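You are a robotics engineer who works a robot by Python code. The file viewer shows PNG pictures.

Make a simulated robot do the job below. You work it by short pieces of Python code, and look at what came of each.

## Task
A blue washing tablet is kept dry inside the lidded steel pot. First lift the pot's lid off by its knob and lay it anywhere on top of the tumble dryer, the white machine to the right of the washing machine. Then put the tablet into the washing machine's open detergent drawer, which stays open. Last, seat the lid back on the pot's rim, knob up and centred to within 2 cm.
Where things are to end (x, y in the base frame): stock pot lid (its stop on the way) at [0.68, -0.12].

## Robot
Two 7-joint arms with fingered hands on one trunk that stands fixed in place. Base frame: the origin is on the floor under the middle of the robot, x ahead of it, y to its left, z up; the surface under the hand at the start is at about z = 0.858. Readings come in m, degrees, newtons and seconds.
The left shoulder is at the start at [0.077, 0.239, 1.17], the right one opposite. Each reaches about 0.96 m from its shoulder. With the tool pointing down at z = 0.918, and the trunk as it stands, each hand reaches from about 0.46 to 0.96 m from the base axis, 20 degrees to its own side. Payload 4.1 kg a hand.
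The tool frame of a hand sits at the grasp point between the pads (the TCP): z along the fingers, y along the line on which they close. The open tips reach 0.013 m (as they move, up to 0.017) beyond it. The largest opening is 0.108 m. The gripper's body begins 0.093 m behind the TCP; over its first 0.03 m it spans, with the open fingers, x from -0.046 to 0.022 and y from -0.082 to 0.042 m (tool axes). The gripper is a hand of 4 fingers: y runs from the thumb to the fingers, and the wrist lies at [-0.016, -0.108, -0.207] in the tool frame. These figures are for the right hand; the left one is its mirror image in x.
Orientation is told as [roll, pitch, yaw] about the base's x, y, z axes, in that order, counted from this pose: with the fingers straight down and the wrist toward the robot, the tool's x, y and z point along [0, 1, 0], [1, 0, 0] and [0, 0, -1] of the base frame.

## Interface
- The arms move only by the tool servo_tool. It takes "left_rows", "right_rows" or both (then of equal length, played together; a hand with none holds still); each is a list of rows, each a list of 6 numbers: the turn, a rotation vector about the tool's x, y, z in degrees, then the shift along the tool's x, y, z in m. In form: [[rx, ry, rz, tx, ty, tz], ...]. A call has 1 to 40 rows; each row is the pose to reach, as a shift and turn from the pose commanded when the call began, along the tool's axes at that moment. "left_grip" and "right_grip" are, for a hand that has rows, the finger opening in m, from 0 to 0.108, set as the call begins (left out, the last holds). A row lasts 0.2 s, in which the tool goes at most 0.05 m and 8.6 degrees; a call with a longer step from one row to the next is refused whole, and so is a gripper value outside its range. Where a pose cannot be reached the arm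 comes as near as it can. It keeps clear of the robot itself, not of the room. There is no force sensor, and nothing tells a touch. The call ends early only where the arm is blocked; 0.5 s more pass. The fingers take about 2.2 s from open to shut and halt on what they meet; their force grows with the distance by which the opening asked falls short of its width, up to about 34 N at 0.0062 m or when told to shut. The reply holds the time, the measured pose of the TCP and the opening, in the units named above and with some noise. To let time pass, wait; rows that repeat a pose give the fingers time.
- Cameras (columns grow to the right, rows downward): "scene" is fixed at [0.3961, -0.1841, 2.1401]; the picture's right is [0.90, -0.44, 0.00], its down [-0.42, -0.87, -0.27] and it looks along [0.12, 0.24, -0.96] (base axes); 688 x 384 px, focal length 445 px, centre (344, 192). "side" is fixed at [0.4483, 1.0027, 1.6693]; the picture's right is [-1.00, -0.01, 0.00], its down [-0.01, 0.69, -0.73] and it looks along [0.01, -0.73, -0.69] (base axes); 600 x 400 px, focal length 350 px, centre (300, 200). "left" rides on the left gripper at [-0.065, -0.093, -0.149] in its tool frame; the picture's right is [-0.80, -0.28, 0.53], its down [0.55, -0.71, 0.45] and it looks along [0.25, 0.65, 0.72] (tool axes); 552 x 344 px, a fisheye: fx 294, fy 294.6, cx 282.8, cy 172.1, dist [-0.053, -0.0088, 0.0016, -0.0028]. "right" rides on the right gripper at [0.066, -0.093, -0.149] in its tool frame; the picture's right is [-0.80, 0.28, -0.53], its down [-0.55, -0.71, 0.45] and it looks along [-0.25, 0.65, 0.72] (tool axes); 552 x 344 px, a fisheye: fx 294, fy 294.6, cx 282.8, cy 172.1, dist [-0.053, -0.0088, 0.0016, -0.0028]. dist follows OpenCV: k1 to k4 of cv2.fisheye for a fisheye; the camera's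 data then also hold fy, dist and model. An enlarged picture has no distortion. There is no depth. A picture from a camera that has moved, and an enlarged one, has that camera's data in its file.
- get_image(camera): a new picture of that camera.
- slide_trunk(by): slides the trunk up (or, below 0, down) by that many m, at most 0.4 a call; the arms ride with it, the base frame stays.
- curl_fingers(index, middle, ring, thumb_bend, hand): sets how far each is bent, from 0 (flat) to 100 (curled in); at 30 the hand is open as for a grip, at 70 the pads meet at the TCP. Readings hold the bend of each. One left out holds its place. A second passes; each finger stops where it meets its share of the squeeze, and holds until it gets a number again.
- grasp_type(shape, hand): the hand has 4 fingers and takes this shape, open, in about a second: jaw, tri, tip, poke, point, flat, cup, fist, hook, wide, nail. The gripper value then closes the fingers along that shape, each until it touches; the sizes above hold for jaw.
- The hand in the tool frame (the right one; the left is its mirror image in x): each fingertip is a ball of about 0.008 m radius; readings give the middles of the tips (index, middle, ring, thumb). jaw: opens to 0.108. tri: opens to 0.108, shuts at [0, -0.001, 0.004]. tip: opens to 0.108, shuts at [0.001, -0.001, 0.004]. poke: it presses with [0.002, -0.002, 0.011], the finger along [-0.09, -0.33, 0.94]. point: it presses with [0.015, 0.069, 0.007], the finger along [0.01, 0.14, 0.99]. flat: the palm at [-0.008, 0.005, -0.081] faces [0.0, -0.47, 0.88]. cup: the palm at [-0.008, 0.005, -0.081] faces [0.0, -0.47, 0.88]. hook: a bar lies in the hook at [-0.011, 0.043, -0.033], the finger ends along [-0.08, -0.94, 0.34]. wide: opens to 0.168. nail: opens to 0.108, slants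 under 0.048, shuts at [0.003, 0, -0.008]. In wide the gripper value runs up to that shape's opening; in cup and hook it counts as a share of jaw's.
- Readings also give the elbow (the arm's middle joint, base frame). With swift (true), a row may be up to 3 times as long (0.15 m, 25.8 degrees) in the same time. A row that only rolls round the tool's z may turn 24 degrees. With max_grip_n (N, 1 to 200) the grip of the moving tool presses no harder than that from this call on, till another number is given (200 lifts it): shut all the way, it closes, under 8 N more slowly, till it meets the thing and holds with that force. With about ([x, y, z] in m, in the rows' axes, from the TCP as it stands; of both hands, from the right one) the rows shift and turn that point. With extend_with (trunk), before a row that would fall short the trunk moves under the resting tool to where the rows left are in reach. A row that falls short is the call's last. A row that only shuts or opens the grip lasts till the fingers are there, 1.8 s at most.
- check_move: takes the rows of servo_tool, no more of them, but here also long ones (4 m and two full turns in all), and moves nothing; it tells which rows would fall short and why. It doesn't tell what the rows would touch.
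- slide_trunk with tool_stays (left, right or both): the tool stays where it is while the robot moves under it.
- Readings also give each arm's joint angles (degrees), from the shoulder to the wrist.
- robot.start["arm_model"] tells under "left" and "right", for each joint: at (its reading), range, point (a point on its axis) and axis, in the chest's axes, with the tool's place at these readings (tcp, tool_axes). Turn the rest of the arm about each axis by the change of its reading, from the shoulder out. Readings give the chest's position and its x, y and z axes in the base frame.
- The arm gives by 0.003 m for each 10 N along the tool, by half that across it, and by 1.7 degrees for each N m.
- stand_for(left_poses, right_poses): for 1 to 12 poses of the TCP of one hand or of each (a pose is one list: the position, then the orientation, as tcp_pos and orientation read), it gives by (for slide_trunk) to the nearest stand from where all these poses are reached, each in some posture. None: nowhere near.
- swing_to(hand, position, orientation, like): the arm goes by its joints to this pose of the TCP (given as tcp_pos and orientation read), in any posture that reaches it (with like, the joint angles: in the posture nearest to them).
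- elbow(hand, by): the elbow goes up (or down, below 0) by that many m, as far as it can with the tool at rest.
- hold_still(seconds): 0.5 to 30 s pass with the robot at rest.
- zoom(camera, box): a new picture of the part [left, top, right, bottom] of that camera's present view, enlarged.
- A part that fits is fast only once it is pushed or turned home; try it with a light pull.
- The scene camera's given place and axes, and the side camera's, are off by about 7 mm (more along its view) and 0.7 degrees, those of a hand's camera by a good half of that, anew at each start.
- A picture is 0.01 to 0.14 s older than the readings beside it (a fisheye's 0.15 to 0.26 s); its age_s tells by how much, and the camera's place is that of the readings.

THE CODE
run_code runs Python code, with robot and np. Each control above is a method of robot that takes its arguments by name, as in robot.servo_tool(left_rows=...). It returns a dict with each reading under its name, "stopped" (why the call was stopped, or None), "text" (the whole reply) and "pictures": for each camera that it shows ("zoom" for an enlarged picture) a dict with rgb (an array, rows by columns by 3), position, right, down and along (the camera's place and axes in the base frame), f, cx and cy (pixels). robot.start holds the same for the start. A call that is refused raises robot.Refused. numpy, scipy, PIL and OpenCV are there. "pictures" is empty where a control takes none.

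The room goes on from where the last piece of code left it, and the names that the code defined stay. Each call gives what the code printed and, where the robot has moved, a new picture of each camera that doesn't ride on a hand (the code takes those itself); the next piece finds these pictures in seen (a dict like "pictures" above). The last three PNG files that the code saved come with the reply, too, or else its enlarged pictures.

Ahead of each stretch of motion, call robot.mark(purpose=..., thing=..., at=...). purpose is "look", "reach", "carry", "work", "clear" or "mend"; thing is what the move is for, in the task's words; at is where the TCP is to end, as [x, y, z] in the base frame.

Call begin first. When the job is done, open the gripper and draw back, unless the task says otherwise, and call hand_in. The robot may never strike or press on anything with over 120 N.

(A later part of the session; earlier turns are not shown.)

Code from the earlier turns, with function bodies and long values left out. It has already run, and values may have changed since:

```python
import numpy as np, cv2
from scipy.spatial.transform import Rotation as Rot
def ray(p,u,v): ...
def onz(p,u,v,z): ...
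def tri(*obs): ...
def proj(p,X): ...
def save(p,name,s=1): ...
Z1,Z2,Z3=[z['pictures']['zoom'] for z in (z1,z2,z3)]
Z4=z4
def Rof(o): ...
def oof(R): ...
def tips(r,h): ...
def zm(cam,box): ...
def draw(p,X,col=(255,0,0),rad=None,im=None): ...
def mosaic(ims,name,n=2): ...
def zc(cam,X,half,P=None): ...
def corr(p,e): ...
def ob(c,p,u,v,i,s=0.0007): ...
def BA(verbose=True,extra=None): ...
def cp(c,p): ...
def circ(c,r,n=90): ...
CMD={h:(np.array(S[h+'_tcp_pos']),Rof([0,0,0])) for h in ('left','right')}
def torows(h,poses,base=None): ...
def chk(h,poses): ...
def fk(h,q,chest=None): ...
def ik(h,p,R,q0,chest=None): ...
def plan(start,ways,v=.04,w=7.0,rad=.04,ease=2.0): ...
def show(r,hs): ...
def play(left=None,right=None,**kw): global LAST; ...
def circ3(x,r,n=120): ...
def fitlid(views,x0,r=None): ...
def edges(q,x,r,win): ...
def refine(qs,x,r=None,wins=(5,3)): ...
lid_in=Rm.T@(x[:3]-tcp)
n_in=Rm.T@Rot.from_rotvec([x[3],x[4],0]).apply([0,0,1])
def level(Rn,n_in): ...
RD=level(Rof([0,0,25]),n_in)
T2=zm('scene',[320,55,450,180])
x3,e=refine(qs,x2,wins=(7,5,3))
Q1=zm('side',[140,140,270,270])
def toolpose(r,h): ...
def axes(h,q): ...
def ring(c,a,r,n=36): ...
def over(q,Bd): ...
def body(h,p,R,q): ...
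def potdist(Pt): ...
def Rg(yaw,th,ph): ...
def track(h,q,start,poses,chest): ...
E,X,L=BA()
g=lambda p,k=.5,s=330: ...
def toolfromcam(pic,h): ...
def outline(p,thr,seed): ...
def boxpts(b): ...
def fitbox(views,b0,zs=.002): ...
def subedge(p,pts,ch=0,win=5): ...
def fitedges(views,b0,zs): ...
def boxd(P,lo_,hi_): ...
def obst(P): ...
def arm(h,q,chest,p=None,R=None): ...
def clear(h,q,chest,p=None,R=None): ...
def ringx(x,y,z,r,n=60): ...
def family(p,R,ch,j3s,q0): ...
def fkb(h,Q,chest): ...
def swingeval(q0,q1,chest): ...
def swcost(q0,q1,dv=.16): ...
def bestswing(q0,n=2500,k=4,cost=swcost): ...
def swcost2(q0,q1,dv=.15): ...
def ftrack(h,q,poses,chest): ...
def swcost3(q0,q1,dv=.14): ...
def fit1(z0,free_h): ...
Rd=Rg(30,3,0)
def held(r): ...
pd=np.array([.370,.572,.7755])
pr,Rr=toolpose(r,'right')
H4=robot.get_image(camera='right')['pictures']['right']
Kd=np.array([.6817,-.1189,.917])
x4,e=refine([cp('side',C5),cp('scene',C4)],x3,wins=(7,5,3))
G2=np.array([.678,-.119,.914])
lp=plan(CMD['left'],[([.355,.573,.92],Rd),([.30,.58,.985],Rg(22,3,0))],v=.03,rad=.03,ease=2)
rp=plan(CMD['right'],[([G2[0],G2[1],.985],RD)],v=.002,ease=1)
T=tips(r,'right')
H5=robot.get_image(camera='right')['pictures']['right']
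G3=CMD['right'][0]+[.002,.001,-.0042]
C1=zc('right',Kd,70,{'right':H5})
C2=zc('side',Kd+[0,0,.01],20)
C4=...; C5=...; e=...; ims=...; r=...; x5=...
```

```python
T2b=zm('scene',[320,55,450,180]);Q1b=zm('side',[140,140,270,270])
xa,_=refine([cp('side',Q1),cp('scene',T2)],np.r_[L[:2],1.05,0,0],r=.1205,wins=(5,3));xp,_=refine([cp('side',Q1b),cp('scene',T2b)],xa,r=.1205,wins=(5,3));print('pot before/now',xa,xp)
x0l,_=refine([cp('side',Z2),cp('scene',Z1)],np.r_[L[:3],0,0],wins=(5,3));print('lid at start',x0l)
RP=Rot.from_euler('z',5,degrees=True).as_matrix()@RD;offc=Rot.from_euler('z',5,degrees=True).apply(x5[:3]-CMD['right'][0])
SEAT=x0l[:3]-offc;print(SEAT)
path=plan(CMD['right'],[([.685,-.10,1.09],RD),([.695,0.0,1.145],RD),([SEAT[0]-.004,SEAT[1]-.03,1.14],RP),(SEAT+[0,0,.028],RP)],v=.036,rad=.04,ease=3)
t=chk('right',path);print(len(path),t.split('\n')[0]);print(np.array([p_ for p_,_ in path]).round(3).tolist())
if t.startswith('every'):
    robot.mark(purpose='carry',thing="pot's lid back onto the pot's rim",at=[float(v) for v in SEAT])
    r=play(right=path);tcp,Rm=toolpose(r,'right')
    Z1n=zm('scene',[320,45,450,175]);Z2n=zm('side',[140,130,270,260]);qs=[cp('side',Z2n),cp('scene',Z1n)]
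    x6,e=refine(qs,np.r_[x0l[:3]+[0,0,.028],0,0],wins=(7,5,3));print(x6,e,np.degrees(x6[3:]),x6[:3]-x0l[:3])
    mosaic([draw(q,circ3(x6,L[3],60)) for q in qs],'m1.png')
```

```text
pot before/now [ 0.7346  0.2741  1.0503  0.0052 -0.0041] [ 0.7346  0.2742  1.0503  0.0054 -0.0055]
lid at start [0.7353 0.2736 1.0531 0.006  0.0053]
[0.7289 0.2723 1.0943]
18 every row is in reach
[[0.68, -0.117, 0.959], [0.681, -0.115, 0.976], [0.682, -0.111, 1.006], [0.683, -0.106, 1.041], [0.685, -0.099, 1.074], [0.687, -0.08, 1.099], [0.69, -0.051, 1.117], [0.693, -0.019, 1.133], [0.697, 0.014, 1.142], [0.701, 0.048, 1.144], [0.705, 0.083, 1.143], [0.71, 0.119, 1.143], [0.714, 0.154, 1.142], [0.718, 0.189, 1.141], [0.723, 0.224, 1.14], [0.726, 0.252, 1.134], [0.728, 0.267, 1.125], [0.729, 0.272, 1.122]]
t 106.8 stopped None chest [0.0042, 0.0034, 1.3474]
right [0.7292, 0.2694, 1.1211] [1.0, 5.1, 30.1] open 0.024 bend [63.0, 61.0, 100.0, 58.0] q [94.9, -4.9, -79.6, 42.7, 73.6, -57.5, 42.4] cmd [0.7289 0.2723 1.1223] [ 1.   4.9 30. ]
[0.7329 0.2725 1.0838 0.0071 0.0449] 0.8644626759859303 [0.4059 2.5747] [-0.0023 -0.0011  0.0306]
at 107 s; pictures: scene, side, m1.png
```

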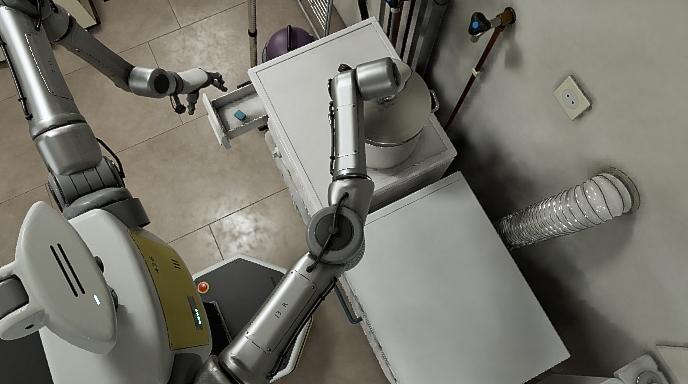

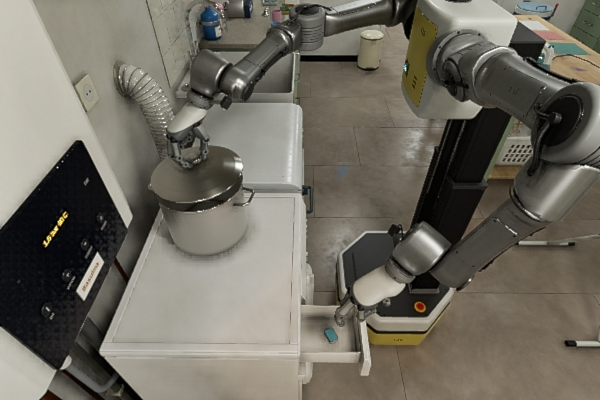

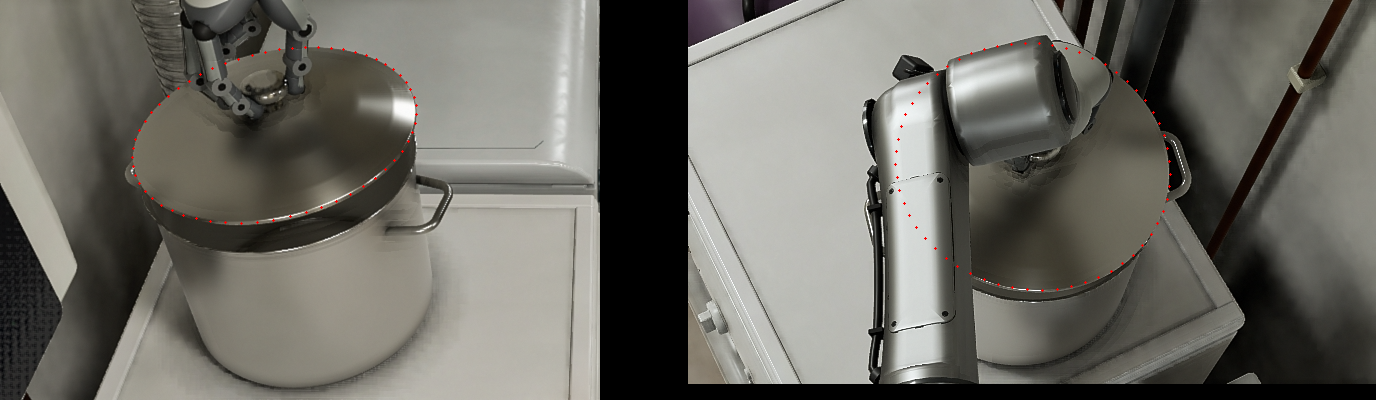

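```python
Rf=Rot.from_euler('y',-2,degrees=True).as_matrix();RP2=Rf@RP
rel=x6[:3]-CMD['right'][0];tgt=np.array([.7350,.2739,x0l[2]]);SE=tgt-Rf@rel;print(SE)
r=play(right=plan(CMD['right'],[(SE+[0,0,.02],RP2),(SE,RP2)],v=.008,w=1.5,rad=.004,ease=1.5));print(r['right_fingertips'])
Z1n=zm('scene',[320,50,450,180]);Z2n=zm('side',[140,140,270,270]);qs=[cp('side',Z2n),cp('scene',Z1n)]
x7,e=refine(qs,x0l,wins=(6,4,3));print(x7,e,np.degrees(x7[3:]),x7[:3]-x0l[:3])
mosaic([draw(q,circ3(x0l,L[3],60)) for q in qs],'m1.png')
```

```text
[0.7296 0.2737 1.0915]
t 108.5 stopped None chest [0.0044, 0.0042, 1.3451]
right [0.7298, 0.2721, 1.0912] [-0.1, 3.4, 30.0] open 0.024 bend [63.0, 61.0, 100.0, 58.0] q [95.5, -4.6, -89.4, 44.7, 76.7, -51.0, 47.3] cmd [0.7296 0.2737 1.0915] [-0.   3.2 30. ]
[[0.009, 0.0183, 0.0035], [-0.0093, 0.0206, 0.004], [-0.0275, -0.0057, -0.0702], [-0.0012, -0.0212, 0.0015]]
[0.7346 0.2736 1.0536 0.0093 0.0106] 0.8957939092228626 [0.5316 0.6063] [-0.0007  0.      0.0004]
at 108 s; pictures: scene, side, m1.png
```

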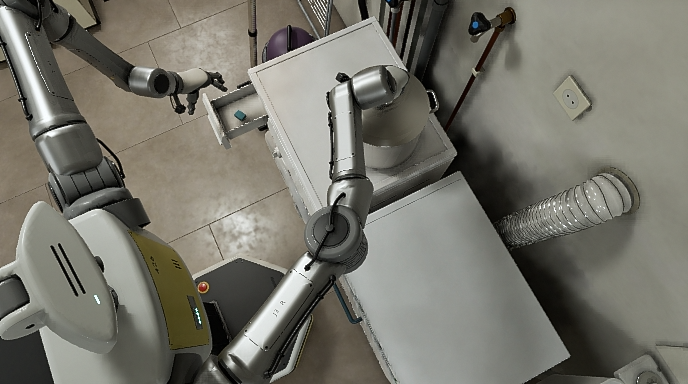

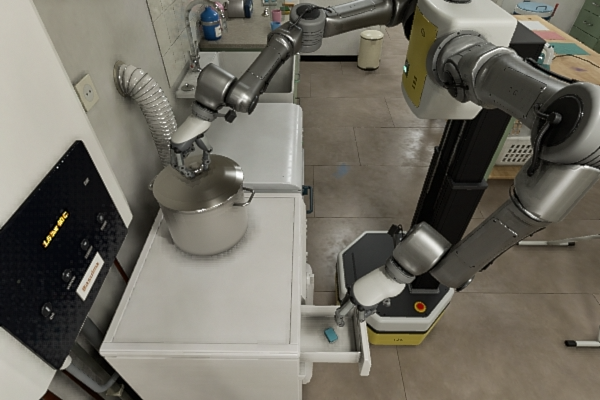

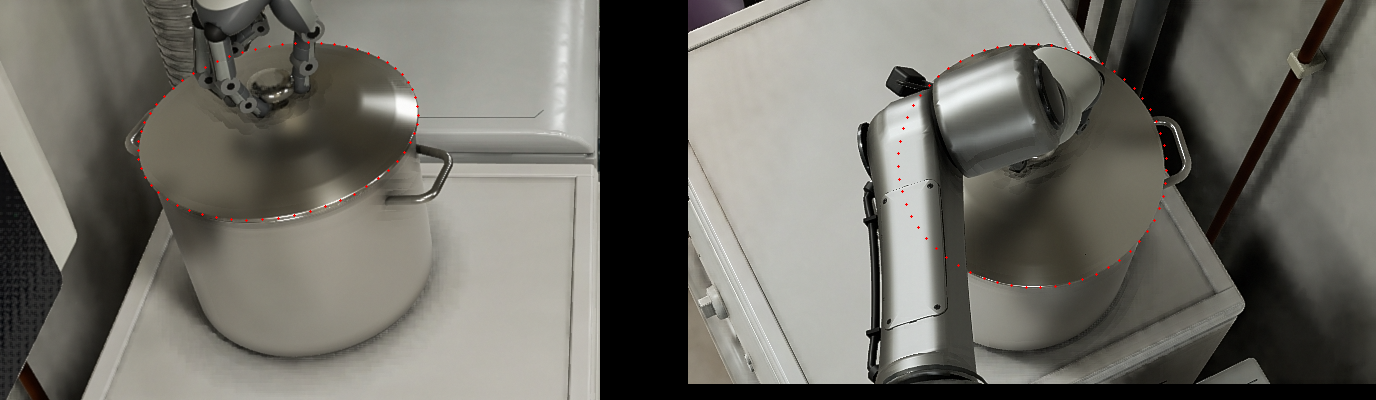

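```python
robot.mark(purpose='clear',thing="pot's lid",at=[.57,.02,1.22])
path=[(SE,RP2)]*5+plan((SE,RP2),[(SE+[0,0,.075],RP2),([.57,.02,1.22],Rof([0,0,15]))],v=.035,rad=.03,ease=2.5)
print(chk('right',path).split('\n')[0])
r=play(right=path,right_grip=.108)
Z1n=zm('scene',[320,50,450,180]);Z2n=zm('side',[140,140,270,270]);qs=[cp('side',Z2n),cp('scene',Z1n)]
x8,e=refine(qs,x0l,wins=(6,4,3));print(x8,np.degrees(x8[3:]),x8[:3]-x0l[:3])
Z3n=zm('side',[280,280,390,390]);Z4n=zm('scene',[195,75,285,160])
mosaic([Z1n['rgb'],Z2n['rgb'],Z4n['rgb'],Z3n['rgb']],'m1.png')
mosaic([Z4['rgb'],Z3['rgb']],'m2.png')
print(r['left_tcp_pos'],r['left_opening'])
```

```text
every row is in reach
t 118.2 stopped None chest [0.0042, 0.0019, 1.3464]
right [0.5698, 0.019, 1.2198] [0.1, 0.2, 15.0] open 0.1035 bend [31.0, 30.0, 95.0, 32.0] q [103.2, 46.7, -91.0, 127.4, 60.7, -70.1, 96.7] cmd [0.57 0.02 1.22] [ 0.  0. 15.]
[0.7369 0.2742 1.0531 0.0068 0.0045] [0.3897 0.2556] [ 0.0016  0.0007 -0.    ]
[0.3003, 0.5792, 0.9193] 0.1058
at 118 s; pictures: scene, side, m1.png, m2.png
```

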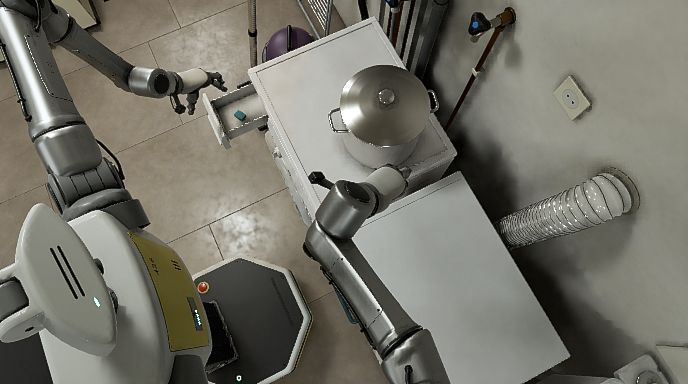

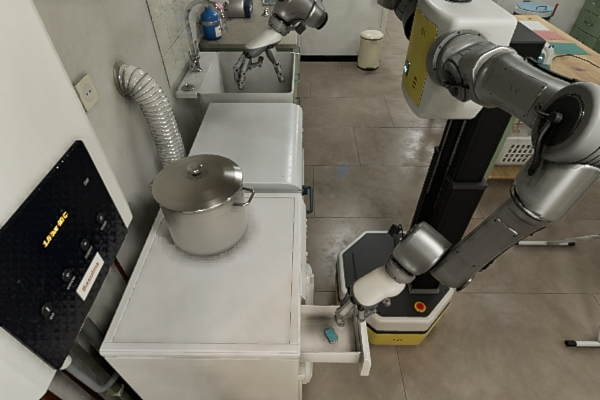

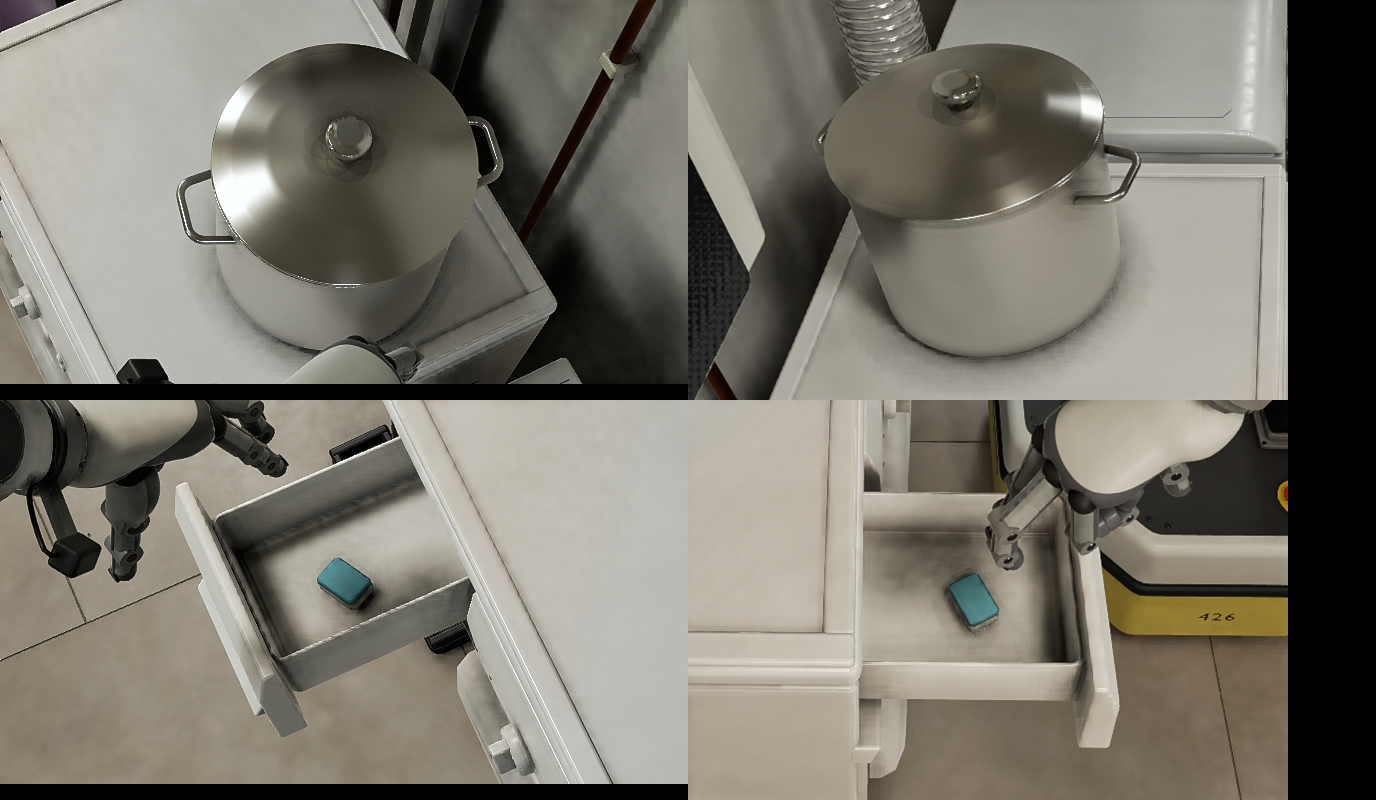

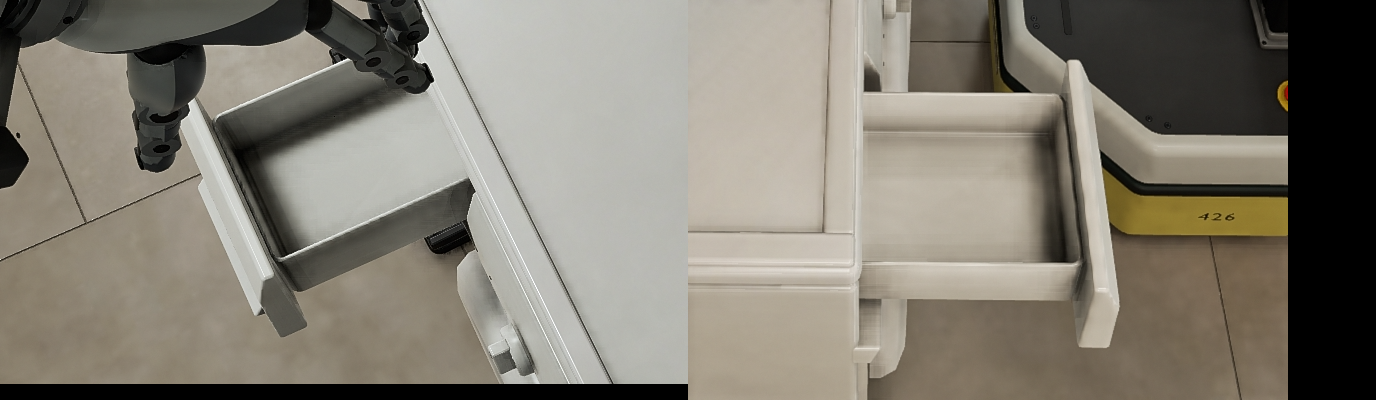

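Request:
hand_in()

```text
Handed in.
```

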